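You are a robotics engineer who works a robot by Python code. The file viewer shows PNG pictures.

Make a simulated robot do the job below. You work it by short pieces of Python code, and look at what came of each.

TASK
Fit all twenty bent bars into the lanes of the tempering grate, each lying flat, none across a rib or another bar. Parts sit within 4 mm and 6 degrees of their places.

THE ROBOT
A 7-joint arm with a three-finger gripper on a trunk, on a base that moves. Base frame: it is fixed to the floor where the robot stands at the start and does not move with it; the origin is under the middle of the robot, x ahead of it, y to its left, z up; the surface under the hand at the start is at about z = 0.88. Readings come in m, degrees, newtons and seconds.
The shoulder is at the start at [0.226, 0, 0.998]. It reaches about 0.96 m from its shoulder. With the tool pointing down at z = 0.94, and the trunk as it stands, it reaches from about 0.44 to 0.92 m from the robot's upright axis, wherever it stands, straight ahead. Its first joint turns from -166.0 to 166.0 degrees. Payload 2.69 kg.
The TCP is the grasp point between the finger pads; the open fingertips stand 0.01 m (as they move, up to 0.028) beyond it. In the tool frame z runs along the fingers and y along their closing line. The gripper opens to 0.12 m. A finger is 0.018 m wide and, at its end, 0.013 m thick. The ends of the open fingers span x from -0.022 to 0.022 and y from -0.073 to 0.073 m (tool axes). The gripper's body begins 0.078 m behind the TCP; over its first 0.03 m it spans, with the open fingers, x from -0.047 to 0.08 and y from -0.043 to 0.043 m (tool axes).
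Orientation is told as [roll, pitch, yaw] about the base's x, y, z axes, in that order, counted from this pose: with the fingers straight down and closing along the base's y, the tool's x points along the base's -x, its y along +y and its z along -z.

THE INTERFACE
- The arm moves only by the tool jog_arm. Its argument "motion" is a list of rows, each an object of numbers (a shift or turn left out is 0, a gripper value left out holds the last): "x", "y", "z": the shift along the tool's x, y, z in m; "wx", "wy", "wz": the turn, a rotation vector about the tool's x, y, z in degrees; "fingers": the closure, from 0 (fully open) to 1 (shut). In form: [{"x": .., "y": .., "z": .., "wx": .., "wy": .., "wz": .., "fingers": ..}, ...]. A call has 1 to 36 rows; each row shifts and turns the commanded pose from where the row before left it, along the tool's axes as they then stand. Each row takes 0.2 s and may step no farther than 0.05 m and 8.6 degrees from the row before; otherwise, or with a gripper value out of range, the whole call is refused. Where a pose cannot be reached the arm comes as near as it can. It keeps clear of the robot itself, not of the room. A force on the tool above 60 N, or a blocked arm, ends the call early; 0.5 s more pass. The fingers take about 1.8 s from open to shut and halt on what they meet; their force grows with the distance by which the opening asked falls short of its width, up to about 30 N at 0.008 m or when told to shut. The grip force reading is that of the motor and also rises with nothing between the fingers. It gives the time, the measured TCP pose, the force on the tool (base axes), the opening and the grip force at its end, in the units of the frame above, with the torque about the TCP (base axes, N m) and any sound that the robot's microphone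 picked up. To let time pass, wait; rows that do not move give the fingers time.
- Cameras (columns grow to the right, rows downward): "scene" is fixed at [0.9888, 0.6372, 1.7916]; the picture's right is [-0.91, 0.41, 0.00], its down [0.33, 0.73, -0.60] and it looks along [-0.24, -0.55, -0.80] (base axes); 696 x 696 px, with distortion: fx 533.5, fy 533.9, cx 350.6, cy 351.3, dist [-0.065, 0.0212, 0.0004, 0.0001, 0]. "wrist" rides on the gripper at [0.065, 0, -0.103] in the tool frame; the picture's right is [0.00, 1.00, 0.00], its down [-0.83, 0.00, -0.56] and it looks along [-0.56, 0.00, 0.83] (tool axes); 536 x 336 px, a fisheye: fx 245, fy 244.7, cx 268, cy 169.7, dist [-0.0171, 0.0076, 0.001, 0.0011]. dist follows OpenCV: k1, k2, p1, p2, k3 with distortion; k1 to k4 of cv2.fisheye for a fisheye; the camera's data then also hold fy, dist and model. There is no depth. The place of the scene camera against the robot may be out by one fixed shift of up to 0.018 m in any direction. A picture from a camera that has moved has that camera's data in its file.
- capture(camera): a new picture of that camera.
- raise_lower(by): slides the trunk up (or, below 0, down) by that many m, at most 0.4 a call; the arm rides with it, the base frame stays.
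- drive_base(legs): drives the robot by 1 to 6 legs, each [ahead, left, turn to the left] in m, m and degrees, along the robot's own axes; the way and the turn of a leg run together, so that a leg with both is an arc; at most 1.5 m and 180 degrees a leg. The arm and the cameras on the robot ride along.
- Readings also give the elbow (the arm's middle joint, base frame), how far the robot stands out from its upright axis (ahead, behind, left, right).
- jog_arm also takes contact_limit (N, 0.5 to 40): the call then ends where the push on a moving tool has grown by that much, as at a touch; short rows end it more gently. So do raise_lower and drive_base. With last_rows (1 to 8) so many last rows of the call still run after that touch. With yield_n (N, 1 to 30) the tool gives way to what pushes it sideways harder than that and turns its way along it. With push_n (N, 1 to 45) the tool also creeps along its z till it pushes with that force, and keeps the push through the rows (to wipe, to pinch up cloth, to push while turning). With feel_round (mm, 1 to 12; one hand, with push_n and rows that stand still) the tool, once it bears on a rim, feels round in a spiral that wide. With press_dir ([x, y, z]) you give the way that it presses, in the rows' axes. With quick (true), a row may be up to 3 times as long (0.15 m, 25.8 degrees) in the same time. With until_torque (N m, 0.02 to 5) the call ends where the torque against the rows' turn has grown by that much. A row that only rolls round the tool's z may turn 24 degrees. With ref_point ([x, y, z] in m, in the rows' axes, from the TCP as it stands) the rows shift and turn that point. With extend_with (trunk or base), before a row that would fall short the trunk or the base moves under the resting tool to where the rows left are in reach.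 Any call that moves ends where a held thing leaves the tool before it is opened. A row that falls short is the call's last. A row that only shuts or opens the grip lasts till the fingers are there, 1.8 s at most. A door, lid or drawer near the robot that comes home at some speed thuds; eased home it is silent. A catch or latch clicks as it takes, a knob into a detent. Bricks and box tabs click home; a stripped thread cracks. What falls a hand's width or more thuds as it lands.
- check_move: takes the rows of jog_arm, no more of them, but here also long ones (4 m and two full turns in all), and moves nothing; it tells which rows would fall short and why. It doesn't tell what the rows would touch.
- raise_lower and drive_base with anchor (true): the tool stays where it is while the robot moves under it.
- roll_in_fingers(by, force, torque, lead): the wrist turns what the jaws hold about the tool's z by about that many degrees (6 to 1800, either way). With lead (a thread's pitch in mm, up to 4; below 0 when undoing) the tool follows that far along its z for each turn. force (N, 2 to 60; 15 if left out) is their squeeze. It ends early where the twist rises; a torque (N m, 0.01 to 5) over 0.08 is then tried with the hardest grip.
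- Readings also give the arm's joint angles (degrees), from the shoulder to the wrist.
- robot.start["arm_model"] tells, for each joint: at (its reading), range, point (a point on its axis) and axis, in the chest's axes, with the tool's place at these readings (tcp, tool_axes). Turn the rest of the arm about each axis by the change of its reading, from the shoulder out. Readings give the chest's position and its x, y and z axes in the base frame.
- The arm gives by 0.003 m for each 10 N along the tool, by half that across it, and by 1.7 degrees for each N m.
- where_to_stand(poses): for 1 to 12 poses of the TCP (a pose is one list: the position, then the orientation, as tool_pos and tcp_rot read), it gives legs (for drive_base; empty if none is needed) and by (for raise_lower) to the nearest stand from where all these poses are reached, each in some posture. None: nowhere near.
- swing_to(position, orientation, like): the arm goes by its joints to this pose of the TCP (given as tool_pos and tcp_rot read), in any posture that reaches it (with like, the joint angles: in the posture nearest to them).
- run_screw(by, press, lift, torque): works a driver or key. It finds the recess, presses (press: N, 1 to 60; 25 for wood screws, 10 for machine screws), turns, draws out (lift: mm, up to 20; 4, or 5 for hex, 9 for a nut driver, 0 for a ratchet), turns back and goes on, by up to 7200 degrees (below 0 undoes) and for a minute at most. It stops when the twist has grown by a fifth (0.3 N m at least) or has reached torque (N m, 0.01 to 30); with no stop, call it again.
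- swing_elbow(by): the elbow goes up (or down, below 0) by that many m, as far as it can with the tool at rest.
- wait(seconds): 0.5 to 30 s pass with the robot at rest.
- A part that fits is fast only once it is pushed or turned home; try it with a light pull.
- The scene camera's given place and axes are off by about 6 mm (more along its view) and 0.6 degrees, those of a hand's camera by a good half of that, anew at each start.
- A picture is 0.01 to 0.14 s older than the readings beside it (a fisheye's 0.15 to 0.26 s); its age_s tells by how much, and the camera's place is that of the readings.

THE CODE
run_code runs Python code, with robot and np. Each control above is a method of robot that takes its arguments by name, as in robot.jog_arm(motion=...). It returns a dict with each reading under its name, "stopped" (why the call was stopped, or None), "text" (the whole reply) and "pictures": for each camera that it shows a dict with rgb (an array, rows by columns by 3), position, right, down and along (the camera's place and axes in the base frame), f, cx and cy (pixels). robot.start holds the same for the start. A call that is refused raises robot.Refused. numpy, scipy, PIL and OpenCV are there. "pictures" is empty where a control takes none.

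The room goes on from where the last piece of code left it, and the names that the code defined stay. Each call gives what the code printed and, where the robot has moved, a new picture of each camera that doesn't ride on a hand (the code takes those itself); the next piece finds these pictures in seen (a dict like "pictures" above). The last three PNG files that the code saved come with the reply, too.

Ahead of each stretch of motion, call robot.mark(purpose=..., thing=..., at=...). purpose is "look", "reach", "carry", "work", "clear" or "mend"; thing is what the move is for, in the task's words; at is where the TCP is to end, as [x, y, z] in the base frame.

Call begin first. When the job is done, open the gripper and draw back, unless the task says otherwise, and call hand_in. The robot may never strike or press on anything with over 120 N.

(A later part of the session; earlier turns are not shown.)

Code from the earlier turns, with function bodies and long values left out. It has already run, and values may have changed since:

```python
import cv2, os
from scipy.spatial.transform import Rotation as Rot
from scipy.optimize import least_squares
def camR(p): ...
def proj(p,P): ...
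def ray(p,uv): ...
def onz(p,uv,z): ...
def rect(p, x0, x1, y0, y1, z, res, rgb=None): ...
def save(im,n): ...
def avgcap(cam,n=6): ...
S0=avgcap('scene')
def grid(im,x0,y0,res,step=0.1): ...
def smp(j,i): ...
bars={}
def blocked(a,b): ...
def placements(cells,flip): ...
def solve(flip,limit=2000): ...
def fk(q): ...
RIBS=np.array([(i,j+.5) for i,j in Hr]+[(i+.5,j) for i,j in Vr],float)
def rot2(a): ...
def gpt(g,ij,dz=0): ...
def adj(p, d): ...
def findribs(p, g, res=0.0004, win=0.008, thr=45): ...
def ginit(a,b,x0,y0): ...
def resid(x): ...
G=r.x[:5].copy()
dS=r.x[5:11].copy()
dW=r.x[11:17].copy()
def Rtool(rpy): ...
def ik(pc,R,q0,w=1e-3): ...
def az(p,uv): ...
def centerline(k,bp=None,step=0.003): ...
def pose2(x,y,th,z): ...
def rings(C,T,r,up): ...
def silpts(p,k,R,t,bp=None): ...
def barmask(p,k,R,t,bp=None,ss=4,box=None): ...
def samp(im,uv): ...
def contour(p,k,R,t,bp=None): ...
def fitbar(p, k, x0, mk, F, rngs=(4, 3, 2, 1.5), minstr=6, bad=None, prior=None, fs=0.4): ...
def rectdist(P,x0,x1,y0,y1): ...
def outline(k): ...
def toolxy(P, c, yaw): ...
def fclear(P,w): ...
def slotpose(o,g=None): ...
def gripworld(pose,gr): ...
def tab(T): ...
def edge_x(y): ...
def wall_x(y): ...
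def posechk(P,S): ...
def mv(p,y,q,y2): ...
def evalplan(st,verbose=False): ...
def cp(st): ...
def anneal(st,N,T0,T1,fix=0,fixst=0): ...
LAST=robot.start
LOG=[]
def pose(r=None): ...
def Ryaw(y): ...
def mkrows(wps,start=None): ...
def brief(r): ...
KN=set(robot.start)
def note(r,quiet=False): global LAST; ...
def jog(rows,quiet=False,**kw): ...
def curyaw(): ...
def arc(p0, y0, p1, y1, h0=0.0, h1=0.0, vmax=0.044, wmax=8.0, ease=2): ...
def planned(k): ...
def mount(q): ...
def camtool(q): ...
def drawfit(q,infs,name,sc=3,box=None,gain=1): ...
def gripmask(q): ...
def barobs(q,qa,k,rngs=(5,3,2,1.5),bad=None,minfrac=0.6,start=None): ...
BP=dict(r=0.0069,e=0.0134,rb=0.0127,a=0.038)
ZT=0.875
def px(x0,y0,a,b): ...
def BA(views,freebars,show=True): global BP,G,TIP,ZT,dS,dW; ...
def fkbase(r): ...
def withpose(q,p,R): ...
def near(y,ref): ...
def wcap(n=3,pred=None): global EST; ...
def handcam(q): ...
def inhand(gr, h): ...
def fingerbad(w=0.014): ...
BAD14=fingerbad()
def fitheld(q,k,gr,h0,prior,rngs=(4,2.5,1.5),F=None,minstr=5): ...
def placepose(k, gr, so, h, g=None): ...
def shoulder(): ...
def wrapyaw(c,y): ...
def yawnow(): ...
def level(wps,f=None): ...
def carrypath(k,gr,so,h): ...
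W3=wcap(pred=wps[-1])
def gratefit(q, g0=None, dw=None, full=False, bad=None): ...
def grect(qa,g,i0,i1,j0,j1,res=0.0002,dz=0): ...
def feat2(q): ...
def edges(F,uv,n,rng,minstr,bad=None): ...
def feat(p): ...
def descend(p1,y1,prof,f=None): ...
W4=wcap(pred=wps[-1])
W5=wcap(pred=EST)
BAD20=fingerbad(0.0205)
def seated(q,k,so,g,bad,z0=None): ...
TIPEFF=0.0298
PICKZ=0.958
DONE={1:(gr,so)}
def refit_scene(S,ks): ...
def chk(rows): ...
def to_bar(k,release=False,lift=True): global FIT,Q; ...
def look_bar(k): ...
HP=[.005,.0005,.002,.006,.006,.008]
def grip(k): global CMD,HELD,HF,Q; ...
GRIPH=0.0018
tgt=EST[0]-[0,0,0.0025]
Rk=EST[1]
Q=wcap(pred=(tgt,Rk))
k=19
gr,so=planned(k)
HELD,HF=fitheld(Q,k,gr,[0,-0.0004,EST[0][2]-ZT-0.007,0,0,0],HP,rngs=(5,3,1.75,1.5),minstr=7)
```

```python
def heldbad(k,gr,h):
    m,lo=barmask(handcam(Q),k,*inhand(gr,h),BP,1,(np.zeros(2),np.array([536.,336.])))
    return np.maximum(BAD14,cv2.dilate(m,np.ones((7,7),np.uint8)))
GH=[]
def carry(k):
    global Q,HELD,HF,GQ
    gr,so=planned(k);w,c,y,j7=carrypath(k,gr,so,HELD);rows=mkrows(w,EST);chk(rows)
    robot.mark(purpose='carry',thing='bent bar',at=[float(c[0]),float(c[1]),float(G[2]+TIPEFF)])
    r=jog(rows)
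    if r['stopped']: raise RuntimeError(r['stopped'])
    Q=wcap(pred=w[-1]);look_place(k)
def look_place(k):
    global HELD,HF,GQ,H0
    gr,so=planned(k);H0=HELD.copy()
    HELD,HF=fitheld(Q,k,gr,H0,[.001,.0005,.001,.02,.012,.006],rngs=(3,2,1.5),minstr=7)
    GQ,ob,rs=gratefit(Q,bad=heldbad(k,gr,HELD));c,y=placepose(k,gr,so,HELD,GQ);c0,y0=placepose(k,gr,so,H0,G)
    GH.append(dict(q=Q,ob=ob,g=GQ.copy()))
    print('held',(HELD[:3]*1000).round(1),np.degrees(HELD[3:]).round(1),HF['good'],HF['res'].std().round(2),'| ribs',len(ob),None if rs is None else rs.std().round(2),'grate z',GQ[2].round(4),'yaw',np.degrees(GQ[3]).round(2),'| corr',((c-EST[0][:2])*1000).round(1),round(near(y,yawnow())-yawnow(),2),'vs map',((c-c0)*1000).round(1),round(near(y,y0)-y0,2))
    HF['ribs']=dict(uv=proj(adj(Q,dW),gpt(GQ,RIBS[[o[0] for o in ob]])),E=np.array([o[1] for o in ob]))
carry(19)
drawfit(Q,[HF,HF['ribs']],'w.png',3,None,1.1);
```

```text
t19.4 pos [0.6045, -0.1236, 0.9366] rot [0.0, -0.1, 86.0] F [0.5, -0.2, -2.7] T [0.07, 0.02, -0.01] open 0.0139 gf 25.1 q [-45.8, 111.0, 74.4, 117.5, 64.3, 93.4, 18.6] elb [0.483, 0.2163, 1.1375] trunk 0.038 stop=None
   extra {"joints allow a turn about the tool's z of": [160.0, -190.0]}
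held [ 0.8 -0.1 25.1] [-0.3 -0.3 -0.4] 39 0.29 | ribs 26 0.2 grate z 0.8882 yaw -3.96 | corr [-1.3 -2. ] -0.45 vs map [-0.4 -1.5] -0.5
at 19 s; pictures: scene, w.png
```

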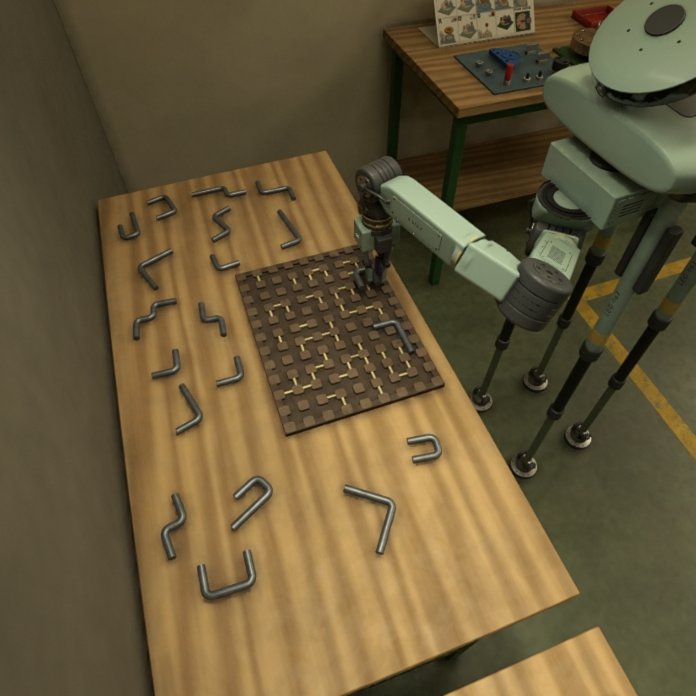

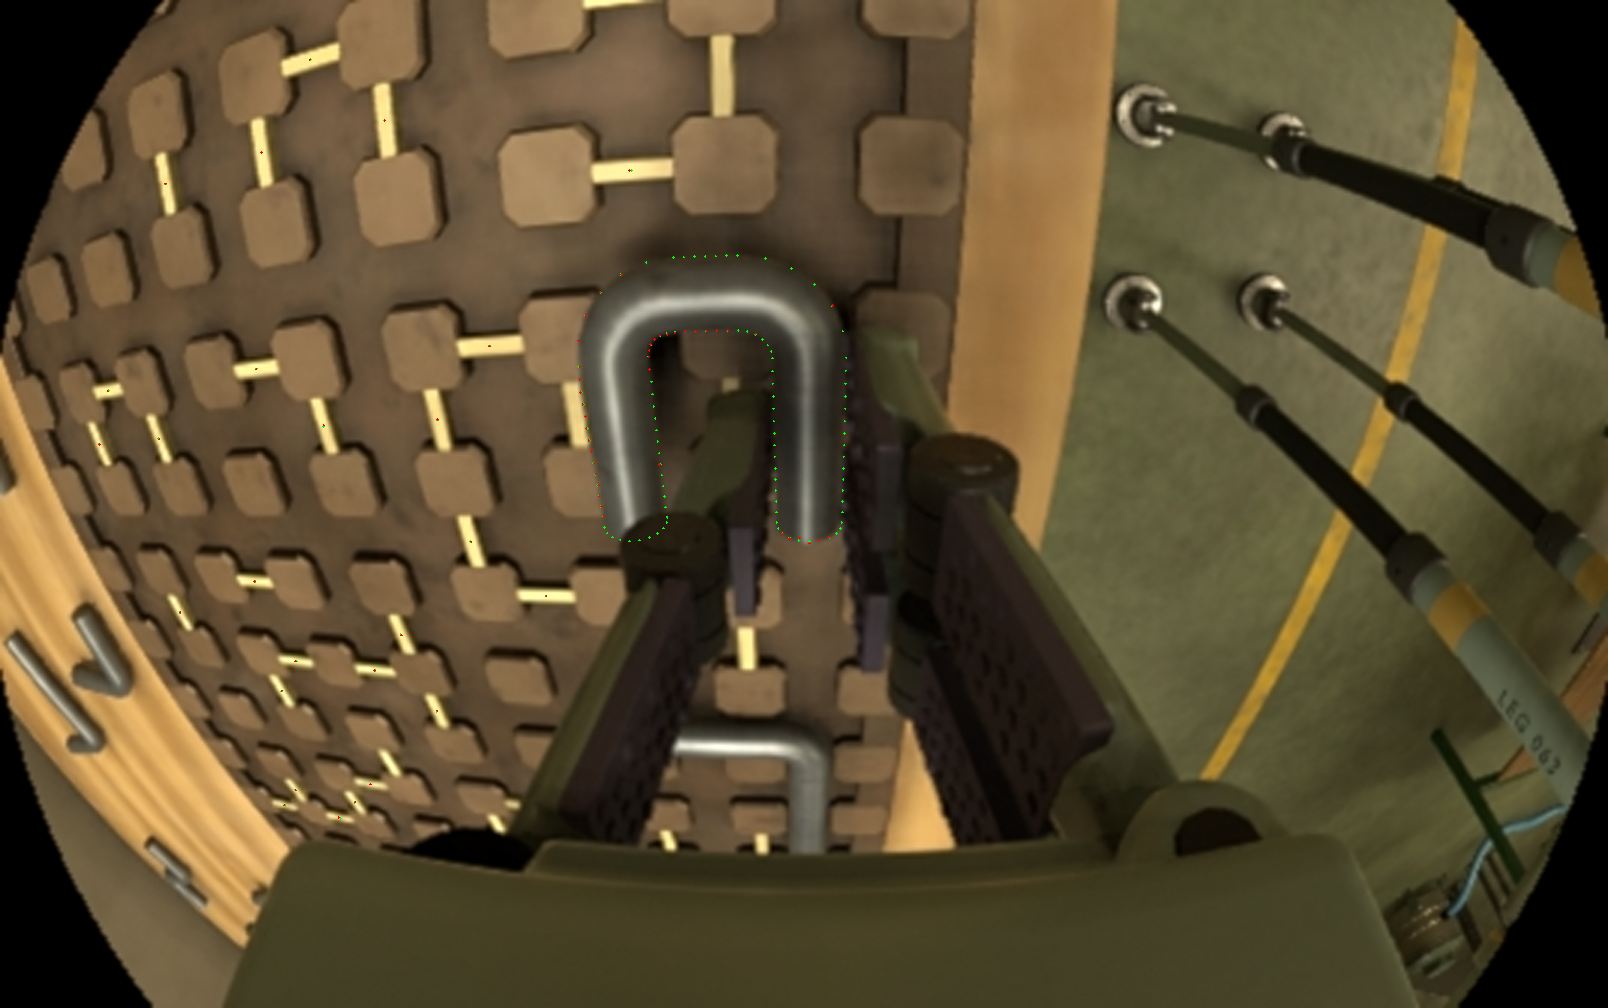

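```python
def locate(q,bad,sp=0.003,sz=0.0012,syaw=0.01,p0=None):
    # tool pose against the grate, from the ribs in this picture
    p,R=p0 or q['tool'];x=np.zeros(6);mk=lambda x:(p+x[:3],Rot.from_rotvec(x[3:]).as_matrix()@R)
    for it in range(2):
        ob=[o for o in findribs(adj(withpose(q,*mk(x)),dW),G) if not bad[int(round(o[1][1])),int(round(o[1][0]))]]
        if len(ob)<2: return mk(x),x,ob,9
        P=gpt(G,RIBS[[o[0] for o in ob]]);U=np.array([o[1] for o in ob])
        f=lambda x:np.r_[(proj(adj(withpose(q,*mk(x)),dW),P)-U).ravel(),0.25*x/[sp,sp,sz,0.002,0.002,syaw]]
        r=least_squares(f,x,x_scale=0.001,loss='cauchy',f_scale=0.5);x=r.x
    return mk(x),x,ob,r.fun[:-6].std()
for q in (W3,W4,W5,Q):
    ps,x,ob,s=locate(q,BAD14);print(ps[0],(x[:3]*1000).round(1),np.degrees(x[3:]).round(2),len(ob),round(s,2))
```

```text
[0.6129 0.028  0.9361] [-0.  -0.8 -0.6] [-0.2   0.04  0.15] 22 0.16
[0.6135 0.0299 0.9197] [-0.9 -1.4 -0.1] [-0.    0.15  0.11] 21 0.15
[0.6134 0.0304 0.92  ] [-0.9 -1.1 -0.1] [-0.03 -0.06  0.3 ] 21 0.12
[ 0.6044 -0.1219  0.9377] [0.6 1.8 1.5] [0.03 0.02 0.19] 28 0.2
at 19 s; pictures: none, as the robot has not moved
```

```python
PLZ=0.9204
def look_place(k):
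    global HELD,HF,H0,EST,LOC
    gr,so=planned(k);H0=HELD.copy()
    HELD,HF=fitheld(Q,k,gr,H0,[.001,.0005,.001,.02,.012,.006],rngs=(3,2,1.5),minstr=7)
    ps,x,ob,s=locate(Q,heldbad(k,gr,HELD));LOC=(x,len(ob),s);EST=ps
    c,y=placepose(k,gr,so,HELD)
    GH.append(dict(q=Q,ob=ob))
    print('held',(HELD[:3]*1000).round(1),np.degrees(HELD[3:]).round(1),HF['good'],HF['res'].std().round(2),'| ribs',len(ob),round(s,2),'loc',(x[:3]*1000).round(1),np.degrees(x[3:]).round(2),'| corr',((c-EST[0][:2])*1000).round(1),round(near(y,yawnow())-yawnow(),2))
    HF['ribs']=dict(uv=proj(adj(withpose(Q,*ps),dW),gpt(G,RIBS[[o[0] for o in ob]])),E=np.array([o[1] for o in ob]))
def setdown(k):
    global Q,EST,OKDOWN
    gr,so=planned(k);c,y=placepose(k,gr,so,HELD);tgt=np.r_[c,PLZ]
    assert LOC[1]>=4 and LOC[2]<0.5 and np.linalg.norm(c-EST[0][:2])<0.008
    w=descend(tgt,near(y,yawnow()),[(0.22,0.65),(0.5,1),(0.76,1),(0.93,1),(1,1)])
    robot.mark(purpose='carry',thing='bent bar',at=[float(a) for a in tgt])
    r=jog(mkrows(w,EST),contact_limit=10)
    Q=wcap(pred=w[-1]);ps,x,ob,s=locate(Q,heldbad(k,gr,HELD));EST=ps
    h,inf=fitheld(Q,k,gr,HELD,[.001,.0005,.001,.02,.012,.006],rngs=(2,1.5),minstr=7)
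    d=(c-ps[0][:2])*1000;dy=near(y,yawnow())-yawnow()
    print('down: left mm',d.round(1),'yaw',round(dy,2),'z',ps[0][2].round(4),'ribs',len(ob),'slip',((h-HELD)[:3]*1000).round(1),np.degrees((h-HELD)[3:]).round(1))
    OKDOWN=(not r['stopped']) and np.linalg.norm(d)<2.2 and abs(dy)<1.0 and ps[0][2]<PLZ+0.0018 and r['force'][2]<7
    if not r['stopped']: EST=(np.r_[ps[0][:2],min(ps[0][2],PLZ+0.0005)],ps[1])
    return OKDOWN
look_place(19);print(setdown(19))
save(cv2.resize(Q['rgb'],None,fx=3,fy=3,interpolation=cv2.INTER_CUBIC)*1.1,'w.png')
```

```text
held [ 0.9 -0.  25.1] [-0.2 -0.5 -0.5] 39 0.26 | ribs 26 0.2 loc [0.5 1.8 1.6] [0.01 0.02 0.18] | corr [-1.3 -1.9] -0.55
t20.7 pos [0.6026, -0.1271, 0.9191] rot [0.0, 0.1, 85.6] F [-0.7, 0.6, 2.5] T [0.03, 0.05, 0.03] open 0.0139 gf 25.1 q [-45.4, 110.0, 76.1, 118.7, 65.9, 92.0, 18.2] elb [0.4851, 0.2169, 1.1297] trunk 0.038 stop=None
   extra {"joints allow a turn about the tool's z of": [160.0, -190.0]}
down: left mm [0.4 2.6] yaw 0.01 z 0.9194 ribs 27 slip [ 0.   0.1 -0.3] [0.2 0.1 0.1]
False
at 21 s; pictures: scene, w.png
```

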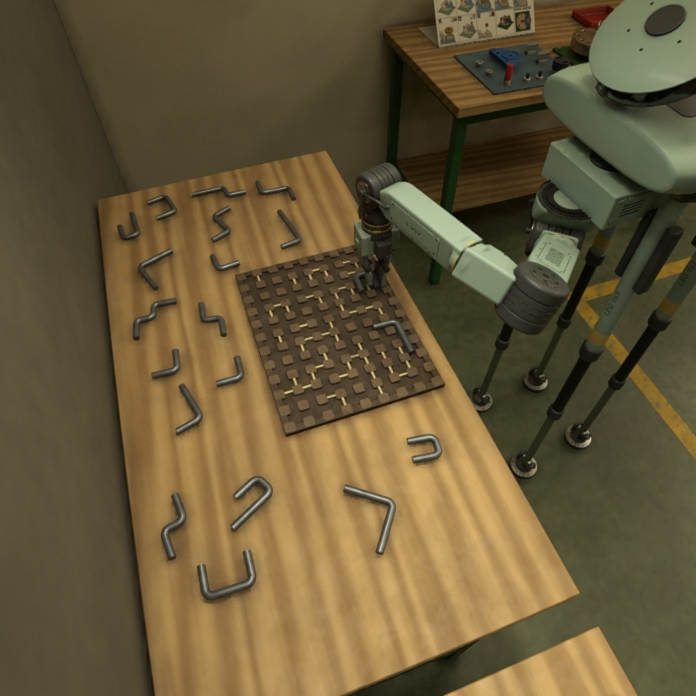

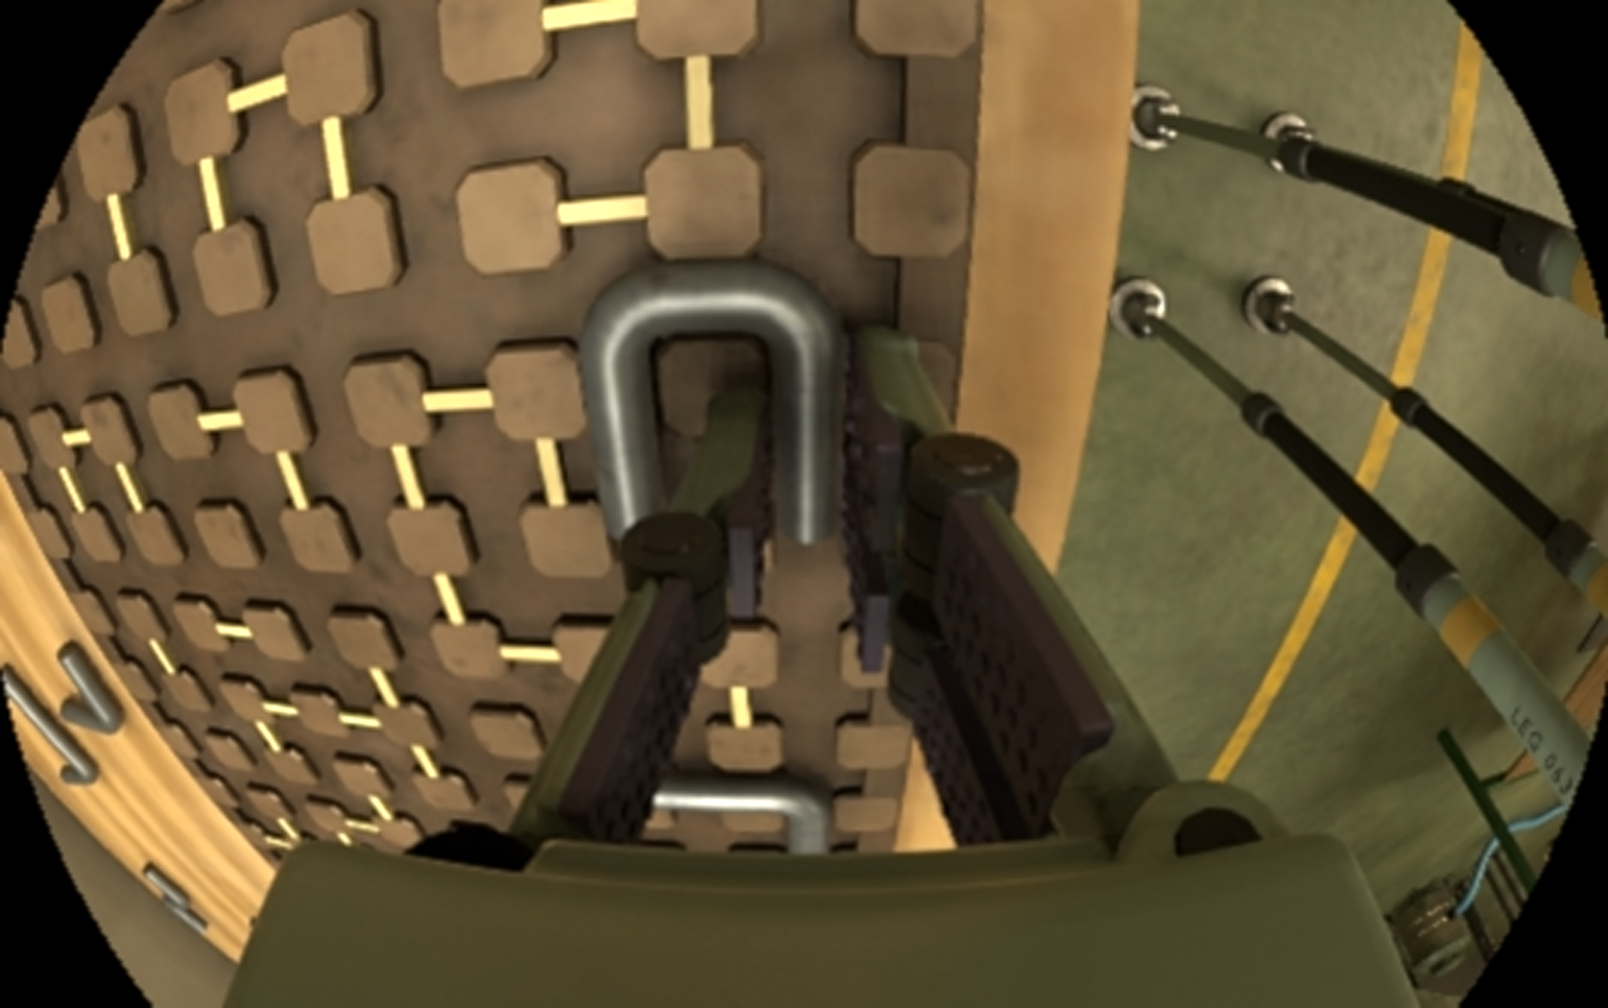

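```python
k=19;gr,so=planned(k);c,y=placepose(k,gr,so,HELD)
tgt=np.r_[c,EST[0][2]+0.0012];w=[(tgt,EST[1])]
robot.mark(purpose='carry',thing='bent bar',at=[float(a) for a in tgt])
r=jog(mkrows(w,EST)+[{},dict(fingers=0.83)])
Q=wcap(pred=w[-1]);ps,x,ob,s=locate(Q,BAD20);print(ps[0],c,x)
x,inf=seated(withpose(Q,*ps),k,so,G,BAD20);EST=ps
drawfit(Q,[inf],'w.png',5,(130,20,370,250),1.2);
```

```text
t21.6 pos [0.6045, -0.1238, 0.9209] rot [0.0, 0.1, 85.5] F [-0.8, 0.4, 1.5] T [0.03, 0.02, -0.02] open 0.0206 gf 0.2 q [-45.8, 109.9, 75.9, 118.8, 65.8, 92.1, 18.5] elb [0.4845, 0.2175, 1.1306] trunk 0.038 stop=None
   extra {'mean force': [-0.19, 0.27, 1.05], "joints allow a turn about the tool's z of": [160.0, -190.0]}
[ 0.6025 -0.1242  0.92  ] [ 0.603  -0.1238] [-0.001  -0.0007 -0.0005 -0.0009  0.0018  0.0009]
bar 19 off mm [-2.5 -3.1] yaw -3.5 centre over rib top mm 12.2 tilt [ 10.3 -38.6] pts 36 / 116
at 22 s; pictures: scene, w.png
```

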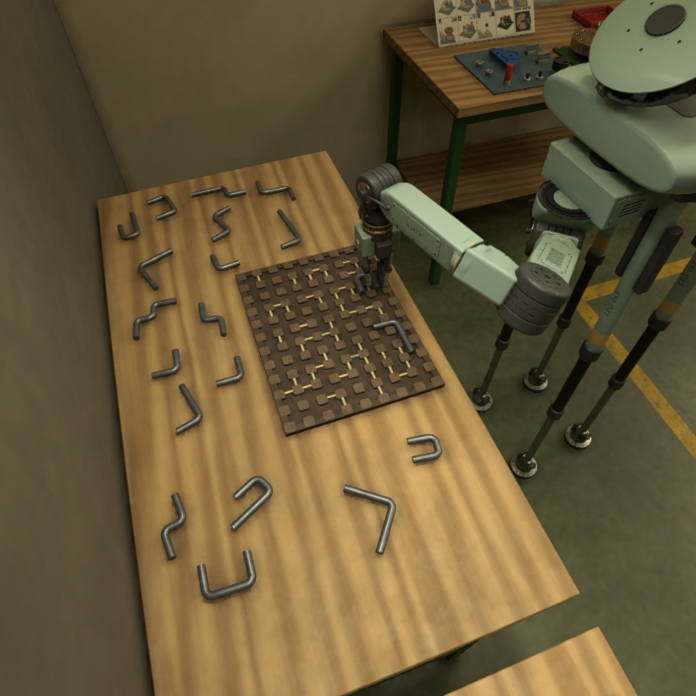

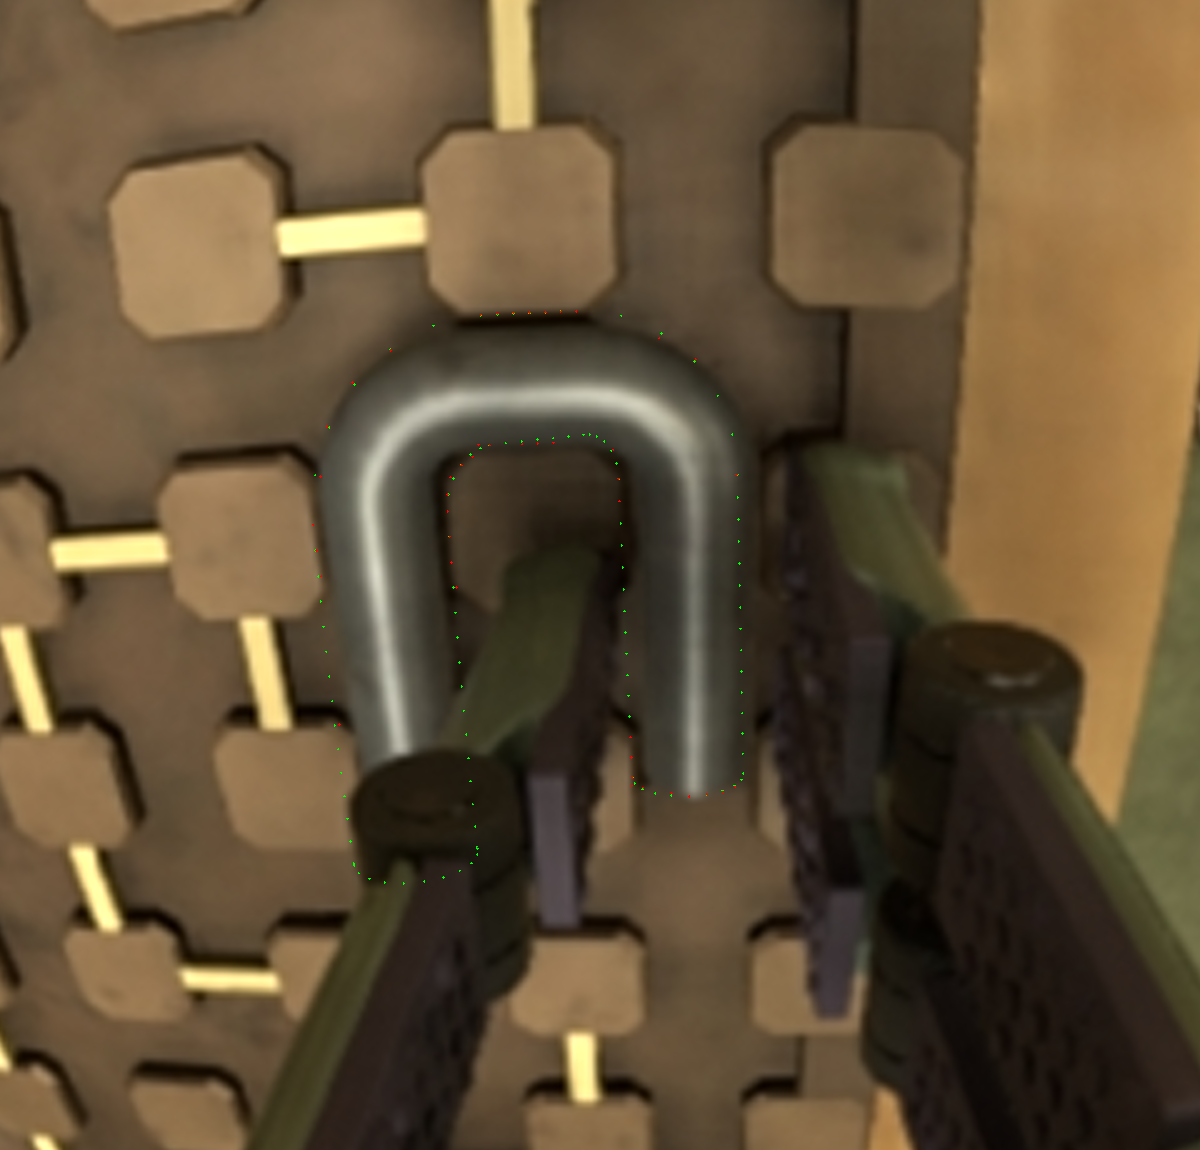

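```python
def fitbar(p,k,x0,mk,F,rngs=(4,3,2,1.5),minstr=6,bad=None,prior=None,fs=0.4):
    x=np.array(x0,float)
    for rng in rngs:
        idx,uv,n=contour(p,k,*mk(x));ok,E=edges(F,uv,n,rng,minstr,bad)
        idx,n,E=idx[ok],n[ok],E[ok];c=max(fs,rng/3)
        raw=lambda x:((proj(p,silpts(p,k,*mk(x))[idx])-E)*n).sum(1)
        def f(x):
            r=raw(x);r=np.sign(r)*c*np.sqrt(np.log1p((r/c)**2))
            return r if prior is None else np.r_[r,(x-x0)/np.array(prior)*0.6]
        x=least_squares(f,x,x_scale=0.001,max_nfev=25).x
    return x,dict(idx=idx,n=n,E=E,res=raw(x),uv=proj(p,silpts(p,k,*mk(x)))[contour(p,k,*mk(x))[0]])
def featc(q):
    return np.ascontiguousarray(feat(q)[...,0])
def seated(q,k,so,g,bad,z0=None,cam=None,quiet=False,rngs=(4,3,2.5)):
    sp=slotpose(so,g);x0=np.r_[sp,g[2]+0.0015 if z0 is None else z0,0,0];com=np.r_[bars[k]['com'],0]
    def mk(x):
        R,t=pose2(x[0],x[1],x[2],x[3]);T=Rot.from_rotvec([x[4],x[5],0]).as_matrix();return T@R,t+R@com-T@R@com,BP
    x,inf=fitbar(cam or adj(q,dW),k,x0,mk,featc(q),rngs=rngs,minstr=2.5,bad=bad,prior=[.004,.004,.05,.004,.02,.02])
    d=(x[:2]+rot2(x[2])@com[:2])-(sp[:2]+rot2(sp[2])@com[:2])
    if not quiet: print('bar',k,'off mm',(d*1000).round(1),'yaw',np.degrees(x[2]-sp[2]).round(1),'centre over rib top mm',((x[3]-g[2])*1000).round(1),'tilt',np.degrees(x[4:]).round(1),'pts',(np.abs(inf['res'])<.8).sum(),'/',len(inf['uv']))
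    return x,inf
x,inf=seated(withpose(Q,*ps),k,so,G,BAD20);drawfit(Q,[inf],'w0.png',5,(130,20,370,250),1.2)
DONE[19]=planned(19)
SETTLE=[{},{}]
def to_bar(k,release=False,lift=True):
    global Q,FIT
    gr,so=planned(k);c,y=gripworld(bars[k]['pose'],gr);y,j7=wrapyaw(c,np.degrees(y));p0=EST[0];y0=yawnow();up=np.array([0,0,1.])
    pre=[(p0+up*0.010,y0),(p0+up*0.028,y0)] if lift else []
    w=pre+arc(pre[-1][0] if lift else p0,y0,np.r_[c,PICKZ],y,0.03 if lift else 0,0.035)
    w=level(w);f=1-(gr['w']+0.001)/0.12
    w=[(a,b,f if i>=(3 if lift else 0) else None) for i,(a,b,_) in enumerate(w)]
    rows=mkrows(w,EST)+[{}]
    if release: rows=[dict(fingers=0.83)]+rows
    chk(rows)
    robot.mark(purpose='reach',thing='bent bar',at=[float(c[0]),float(c[1]),float(ZT+TIPEFF+GRIPH)])
    r=jog(rows)
    if r['stopped']: raise RuntimeError(r['stopped'])
    Q=wcap(pred=w[-1]);FIT=look_bar(k);print(len(rows),'rows; aim',w[-1][0],Q['raw'])
to_bar(3)
drawfit(Q,[FIT],'w.png',2);
```

```text
bar 19 off mm [-0.4  0.2] yaw -1.1 centre over rib top mm 1.7 tilt [1.1 0.6] pts 49 / 116
t24.3 pos [0.7118, -0.3776, 0.9591] rot [0.0, -0.2, 95.4] F [0.5, 1.1, 0.0] T [0.0, -0.03, -0.01] open 0.0364 gf 0.0 q [3.9, 110.8, 89.6, 64.5, 71.3, 99.2, 14.7] elb [0.5586, -0.0605, 1.1271] trunk 0.038 stop=None
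   extra {"joints allow a turn about the tool's z of": [150.0, -190.0]}
bar 3 grip point off mm [-0.8 -2. ] yaw off -0.3 good 0.73 used 110 rms 0.23
11 rows; aim [ 0.7118 -0.3805  0.958 ] (array([ 0.7118, -0.3776,  0.9591]), array([ 0.7122, -0.3781,  0.9568]))
at 24 s; pictures: scene, w0.png, w.png
```

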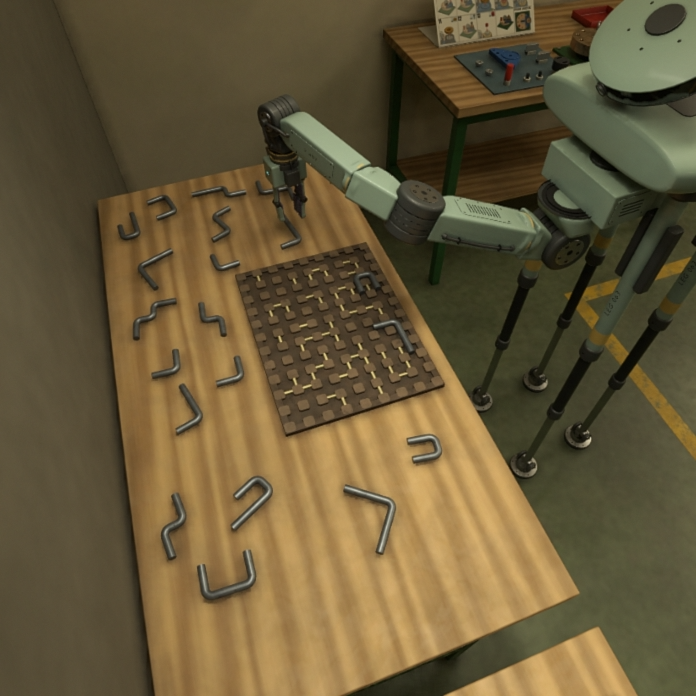

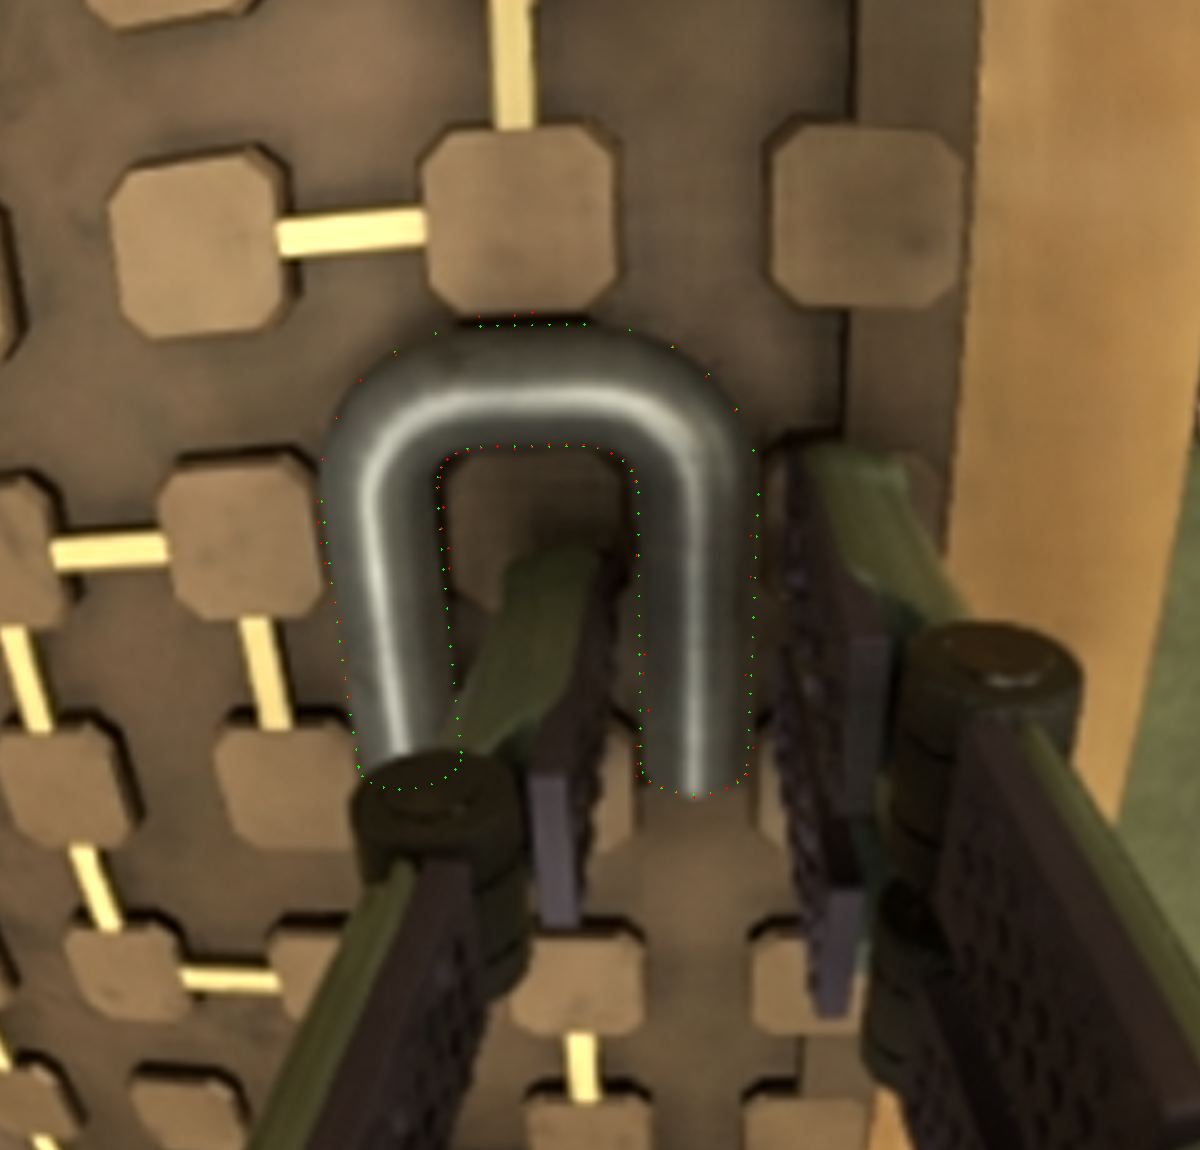

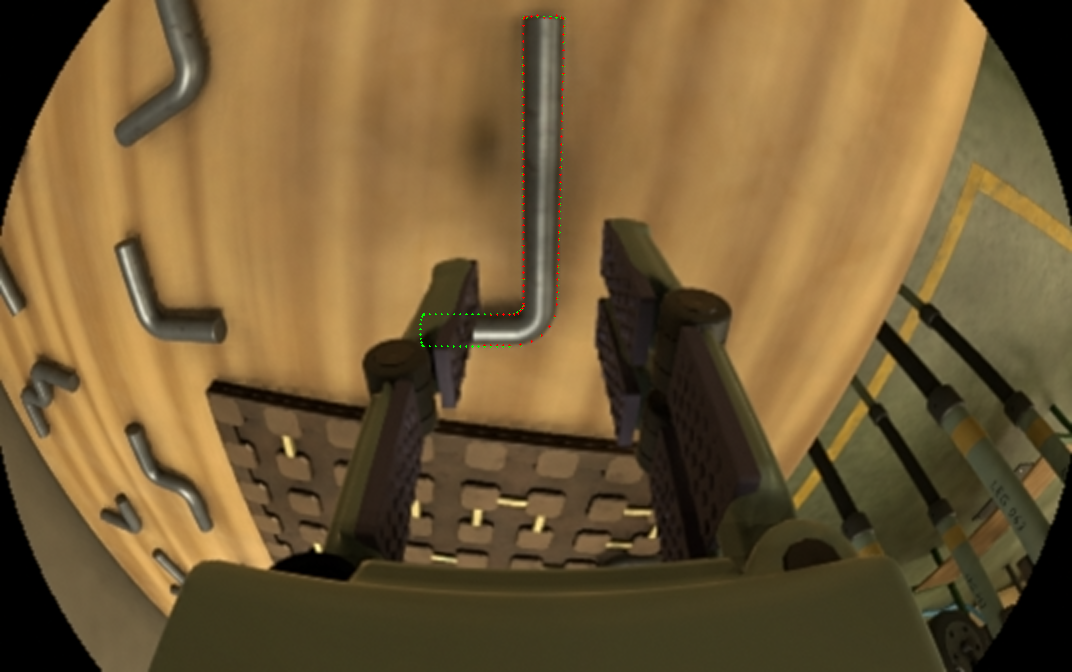

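```python
Qa=Q;x1=FIT['x'].copy()
r=note(robot.wait(seconds=0.5));Qb=wcap();print(Qb['raw'])
Qb2=withpose(Qb,*Qa['tool'])
inf=barobs(Qb2,adj(Qb2,dW),3,(4,2.5,1.75,1.5),bad=fingerbad(0.036),start=x1);print('apparent shift of bar',((inf['x']-x1)*1000).round(2))
```

```text
t24.8 pos [0.7119, -0.3772, 0.9594] rot [0.0, -0.1, 95.4] F [1.1, -0.6, 0.9] T [-0.04, 0.0, 0.02] open 0.0364 gf 0.0 q [3.8, 110.8, 89.5, 64.5, 71.3, 99.2, 14.7] elb [0.5586, -0.0605, 1.1271] trunk 0.038 stop=None
   extra {'mean force': [-0.24, 0.22, 0.14]}
(array([ 0.7119, -0.3772,  0.9594]), array([ 0.7123, -0.3778,  0.957 ]))
apparent shift of bar [-0.38 -1.39  1.85]
at 25 s; pictures: scene
```

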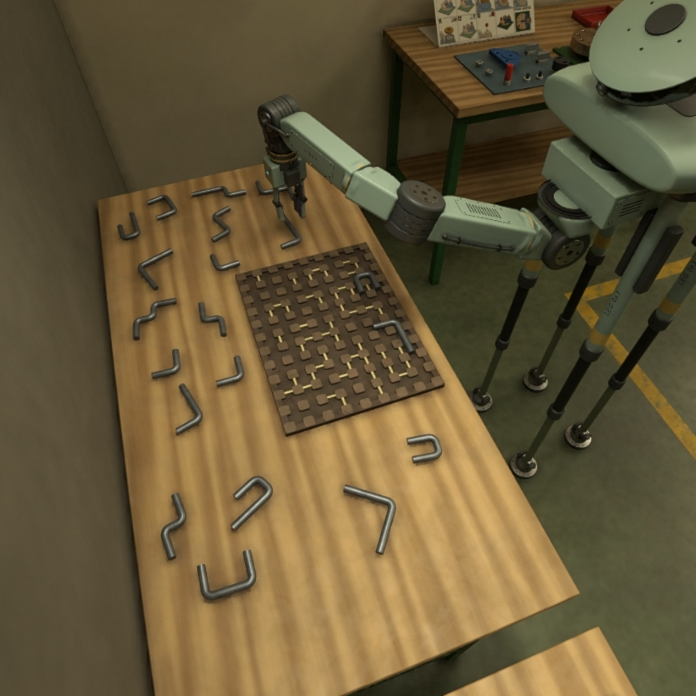

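```python
def arc(p0,y0,p1,y1,h0=0.0,h1=0.0,vmax=0.046,wmax=8.2):
    t=np.linspace(0,1,400)[:,None];up=np.array([0,0,1.])
    c0=p0+up*h0 if h0 else p0+(p1-p0)*[.33,.33,.1];c1=p1+up*h1 if h1 else p1-(p1-p0)*[.33,.33,.33]
    P=(1-t)**3*p0+3*t*(1-t)**2*c0+3*t*t*(1-t)*c1+t**3*p1
    D=p1[:2]-p0[:2];h=((P[:,:2]-p0[:2])@D/(D@D)) if D@D>1e-6 else (3*t*t-2*t**3)[:,0]
    Y=y0+(y1-y0)*h
    c=np.r_[0,np.cumsum(np.maximum(np.linalg.norm(np.diff(P,axis=0),axis=1)/vmax,np.abs(np.diff(Y))/wmax))]
    tail=[0.78,0.52,0.28,0.09];head=[0.65]
    n=max(0,int(np.ceil(c[-1]-sum(tail)-sum(head))));w=np.array(head+[1]*n+tail);s=np.cumsum(w)/w.sum()*c[-1]
    return [(np.array([np.interp(a,c,P[:,i]) for i in range(3)]),np.interp(a,c,Y)) for a in s]
def wcap(n=3,pred=None):
    global EST
    q=avgcap('wrist',n);q['opening']=LAST['opening']
    p1,R1=pose(LAST);p2,R2=camtool(q);ps=[p1,p2];Rs=[R1,R2];w=[1,1]
    p3=np.r_[(p1[:2]+p2[:2])/2,fkbase(LAST)[0][2]];ps.append(p3);Rs.append(R1);w.append(0.7)
    if pred is not None and np.linalg.norm(pred[0]-(p1+p2)/2)<0.003: ps.append(pred[0]);Rs.append(pred[1]);w.append(1.0)
    p=np.average(ps,0,w);R=Rot.from_matrix(Rs).mean(w).as_matrix();q['tool']=(p,R);q['raw']=(p1,p2);EST=(p,R)
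    return withpose(q,p,R)
def grip(k):
    global Q,HELD,HF
    gr,so=planned(k);c,y=gripworld(FIT['x'],gr);y=near(np.degrees(y),yawnow());tgt=np.r_[c,ZT+TIPEFF+GRIPH]
    assert FIT['good']>0.45 and np.linalg.norm(c-EST[0][:2])<0.012
    bars[k]['pose']=FIT['x'].copy()
    w=descend(tgt,y,[(0.26,0.7),(0.6,1),(0.86,1),(0.97,1),(1,1)])
    robot.mark(purpose='reach',thing='bent bar',at=[float(a) for a in tgt])
    r=jog(mkrows(w,EST)+[dict(fingers=0.96)],quiet=True)
    if r['stopped']: raise RuntimeError(r['stopped'])
    Q=wcap(pred=w[-1])
    HELD,HF=fitheld(Q,k,gr,[0,-0.0003,EST[0][2]-ZT-0.007,0,0,0],HP,rngs=(6,4,2.5,1.75,1.5),minstr=7)
    print('gripped',k,(HELD[:3]*1000).round(1),np.degrees(HELD[3:]).round(1),HF['good'],HF['res'].std().round(2),'z',EST[0][2].round(4),'open',r['opening'],'F',r['force'],'gf',r['gripper_force'])
    HF['q']=Q
    assert 0.0125<r['opening']<0.0158 and HELD[2]<0.0264 and HF['good']>=20
def carry(k):
    global Q
    gr,so=planned(k);w,c,y,j7=carrypath(k,gr,so,HELD);rows=mkrows(w,EST)+SETTLE
    assert len(rows)<=36;chk(rows)
    robot.mark(purpose='carry',thing='bent bar',at=[float(c[0]),float(c[1]),PLZ])
    r=jog(rows)
    if r['stopped']: raise RuntimeError(r['stopped'])
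    Q=wcap(pred=w[-1]);look_place(k)
Q=wcap(pred=(np.array([0.7118,-0.3785,0.958]),EST[1]));FIT=look_bar(3)
grip(3);a=drawfit(Q,[HF],None,2)
carry(3)
save(np.concatenate([a,drawfit(Q,[HF,HF['ribs']],None,2,None,1.1)]),'w.png')
```

```text
bar 3 grip point off mm [-1.3 -3.2] yaw off -0.1 good 0.72 used 106 rms 0.24
   extra {"joints allow a turn about the tool's z of": [160.0, -190.0]}
gripped 3 [-0.5 -0.2 22.7] [ 0.1 -0.5  0.1] 51 0.34 z 0.9085 open 0.0139 F [0.4, 0.2, -0.1] gf 24.8
t32.5 pos [0.8714, -0.1254, 0.9376] rot [0.1, 0.1, -94.0] F [0.3, -0.1, -0.9] T [0.01, -0.03, 0.02] open 0.0139 gf 24.1 q [-14.3, 113.8, 105.9, 50.8, 62.1, 93.5, -120.0] elb [0.5571, 0.048, 1.1364] trunk 0.038 stop=None
   extra {'mean force': [0.14, -0.01, -1.96], "joints allow a turn about the tool's z of": [290.0, -60.0]}
held [-0.8 -0.3 23.2] [ 0.5 -0.8  0.2] 53 0.38 | ribs 22 0.11 loc [ 1.8  2.  -0.4] [ 0.14 -0.04  0.03] | corr [-2.9 -0.3] 0.26
at 33 s; pictures: scene, w.png
```

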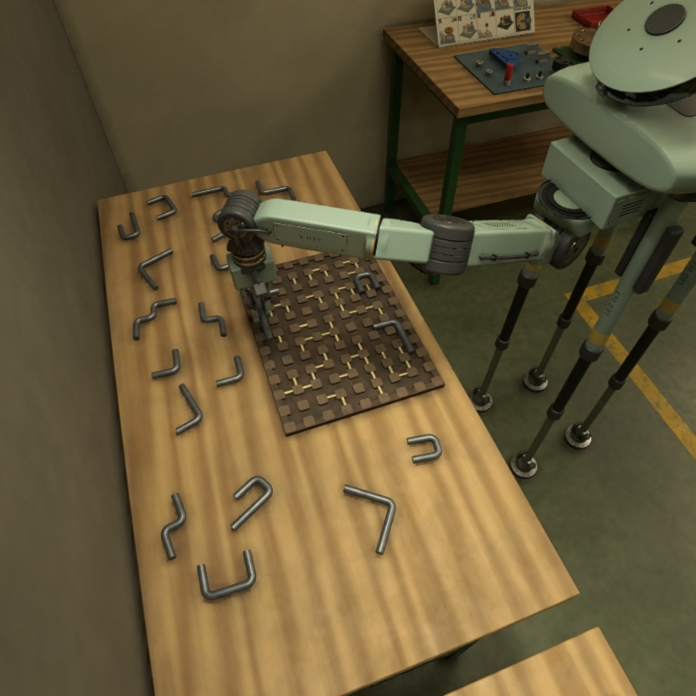

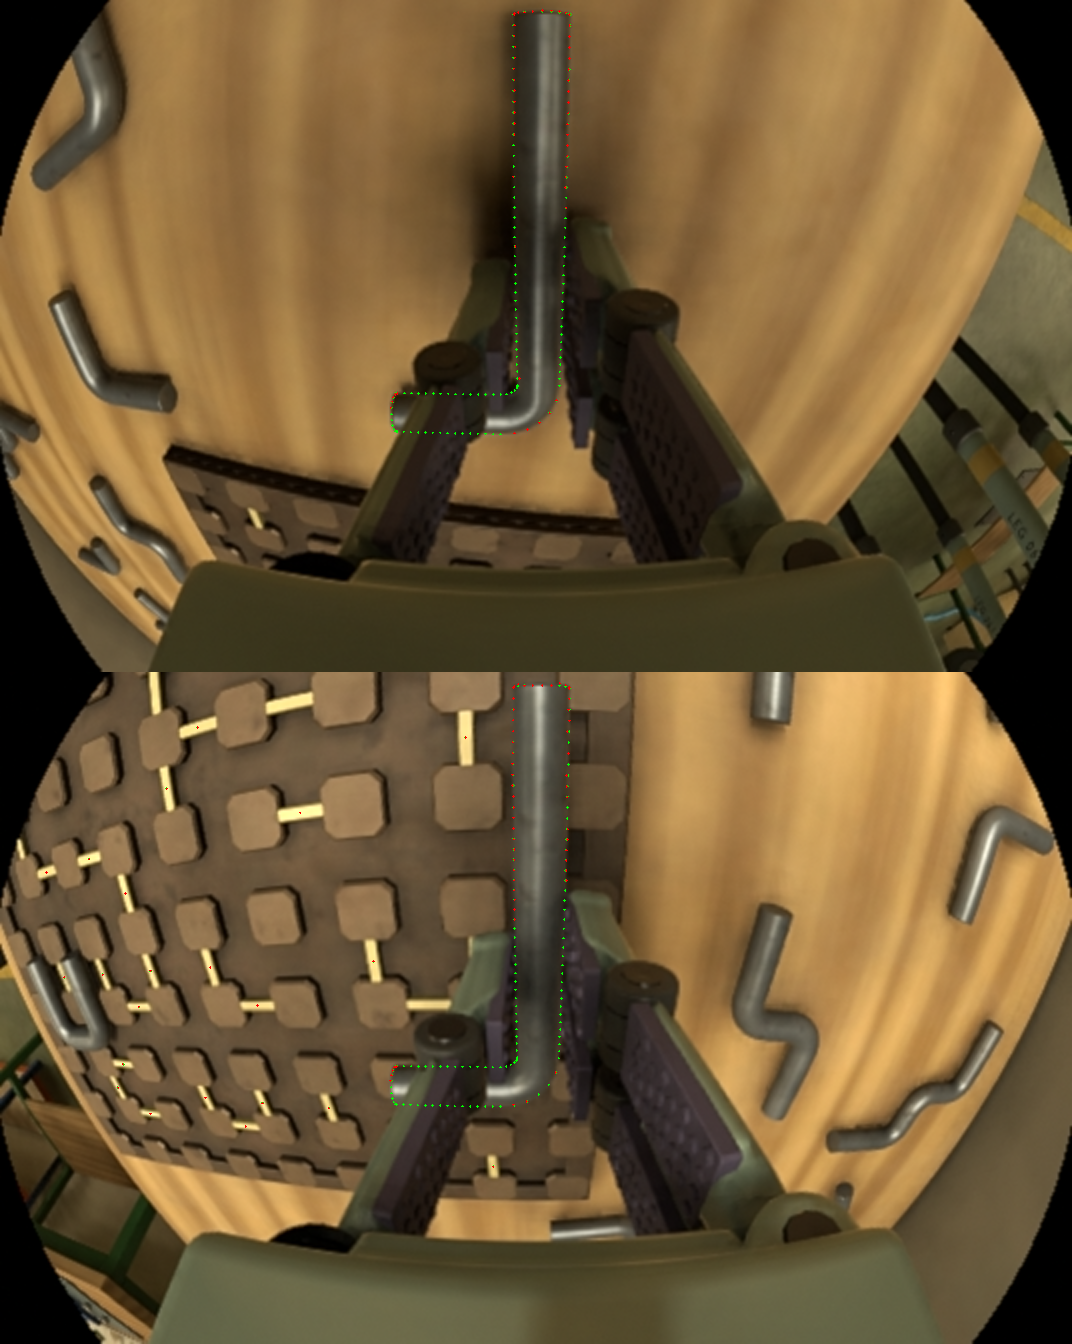

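```python
def note(r,quiet=False):
    global LAST
    LAST=r;LOG.append({k:v for k,v in r.items() if k!='pictures'})
    if not quiet or r['stopped']: print(brief(r))
    ex={k:v for k,v in r.items() if k not in KN and k!='mean force' and not k.startswith('joints allow')}
    if ex: print('   extra',ex)
    return r
print(setdown(3))
save(cv2.resize(Q['rgb'],None,fx=2,fy=2,interpolation=cv2.INTER_CUBIC)*1.1,'w.png')
```

```text
t33.9 pos [0.869, -0.1249, 0.9205] rot [0.0, -0.3, -93.4] F [0.1, 0.1, -2.2] T [-0.01, 0.0, 0.0] open 0.0139 gf 24.6 q [-15.9, 113.1, 105.9, 54.1, 62.1, 91.3, -121.9] elb [0.5554, 0.0588, 1.1307] trunk 0.038 stop=None
down: left mm [1.3 0.3] yaw -0.26 z 0.9219 ribs 20 slip [ 0.3  0.1 -0.2] [-0.1 -0.2 -0. ]
True
at 34 s; pictures: scene, w.png
```

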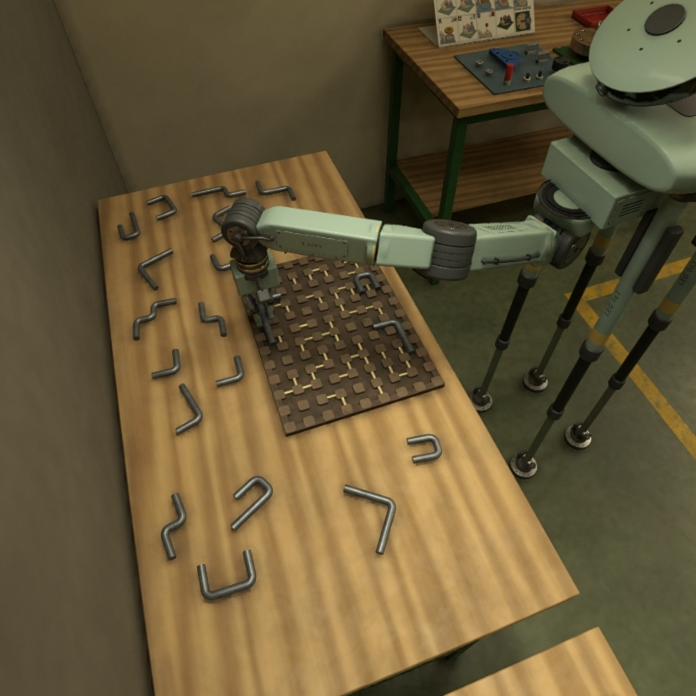

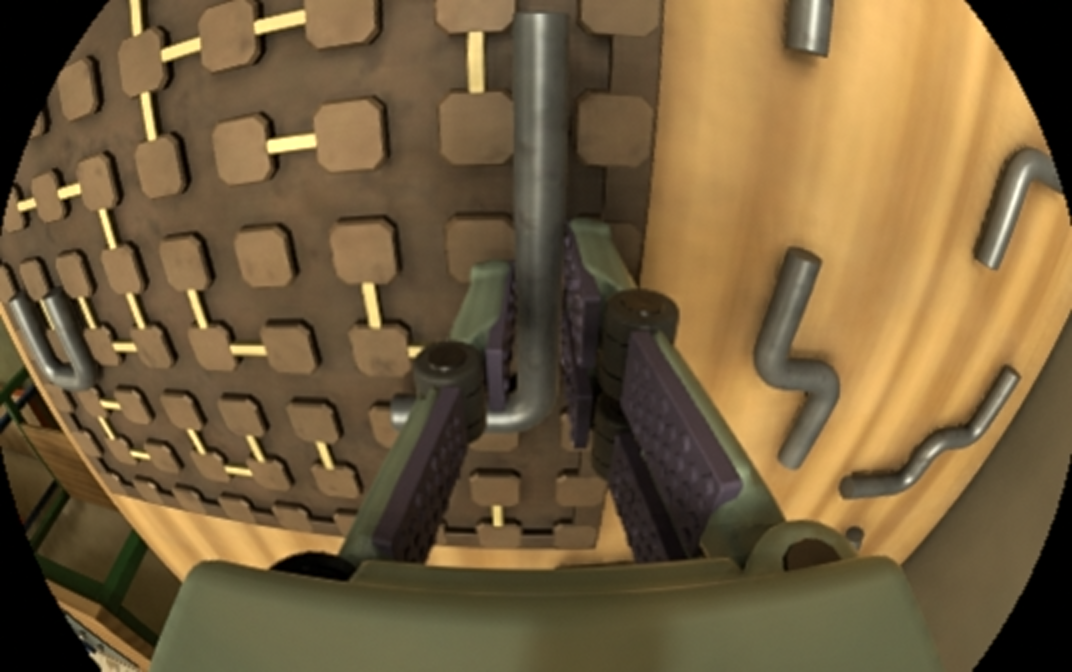

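```python
DONE[3]=planned(3)
to_bar(18,release=True)
drawfit(Q,[FIT],'w.png',2)
def scenegrate(name='g.png',res=0.0005):
    S=avgcap('scene',4);Sa=adj(S,dS);im=grect(Sa,G,-0.6,8.6,-0.6,11.6,res,0.0015)*1.5;im=np.clip(im,0,255).astype(np.uint8)
    for k,(gr,so) in DONE.items():
        sp=slotpose(so);C=centerline(k)[0][:,:2]@rot2(sp[2]).T+sp[:2];ij=((C-G[:2])@rot2(G[3])/G[4]+0.6)*G[4]/res
        cv2.polylines(im,[np.round(ij[:,::-1]*8).astype(np.int32)],False,(255,0,0),1,cv2.LINE_AA,3)
    save(im,name);return S
S=scenegrate()
```

```text
t38.0 pos [0.6958, 0.2677, 0.9596] rot [0.3, 0.1, 167.4] F [0.2, -0.6, 0.0] T [-0.01, -0.01, 0.04] open 0.0251 gf 0.1 q [-75.0, 106.9, 78.7, 85.7, 73.3, 102.0, -1.6] elb [0.3486, 0.3217, 1.1107] trunk 0.038 stop=None
bar 18 grip point off mm [0.5 0.8] yaw off -0.3 good 0.59 used 91 rms 0.33
19 rows; aim [0.6947 0.2683 0.958 ] (array([0.6958, 0.2677, 0.9596]), array([0.6946, 0.2671, 0.9581]))
at 38 s; pictures: scene, w.png, g.png
```

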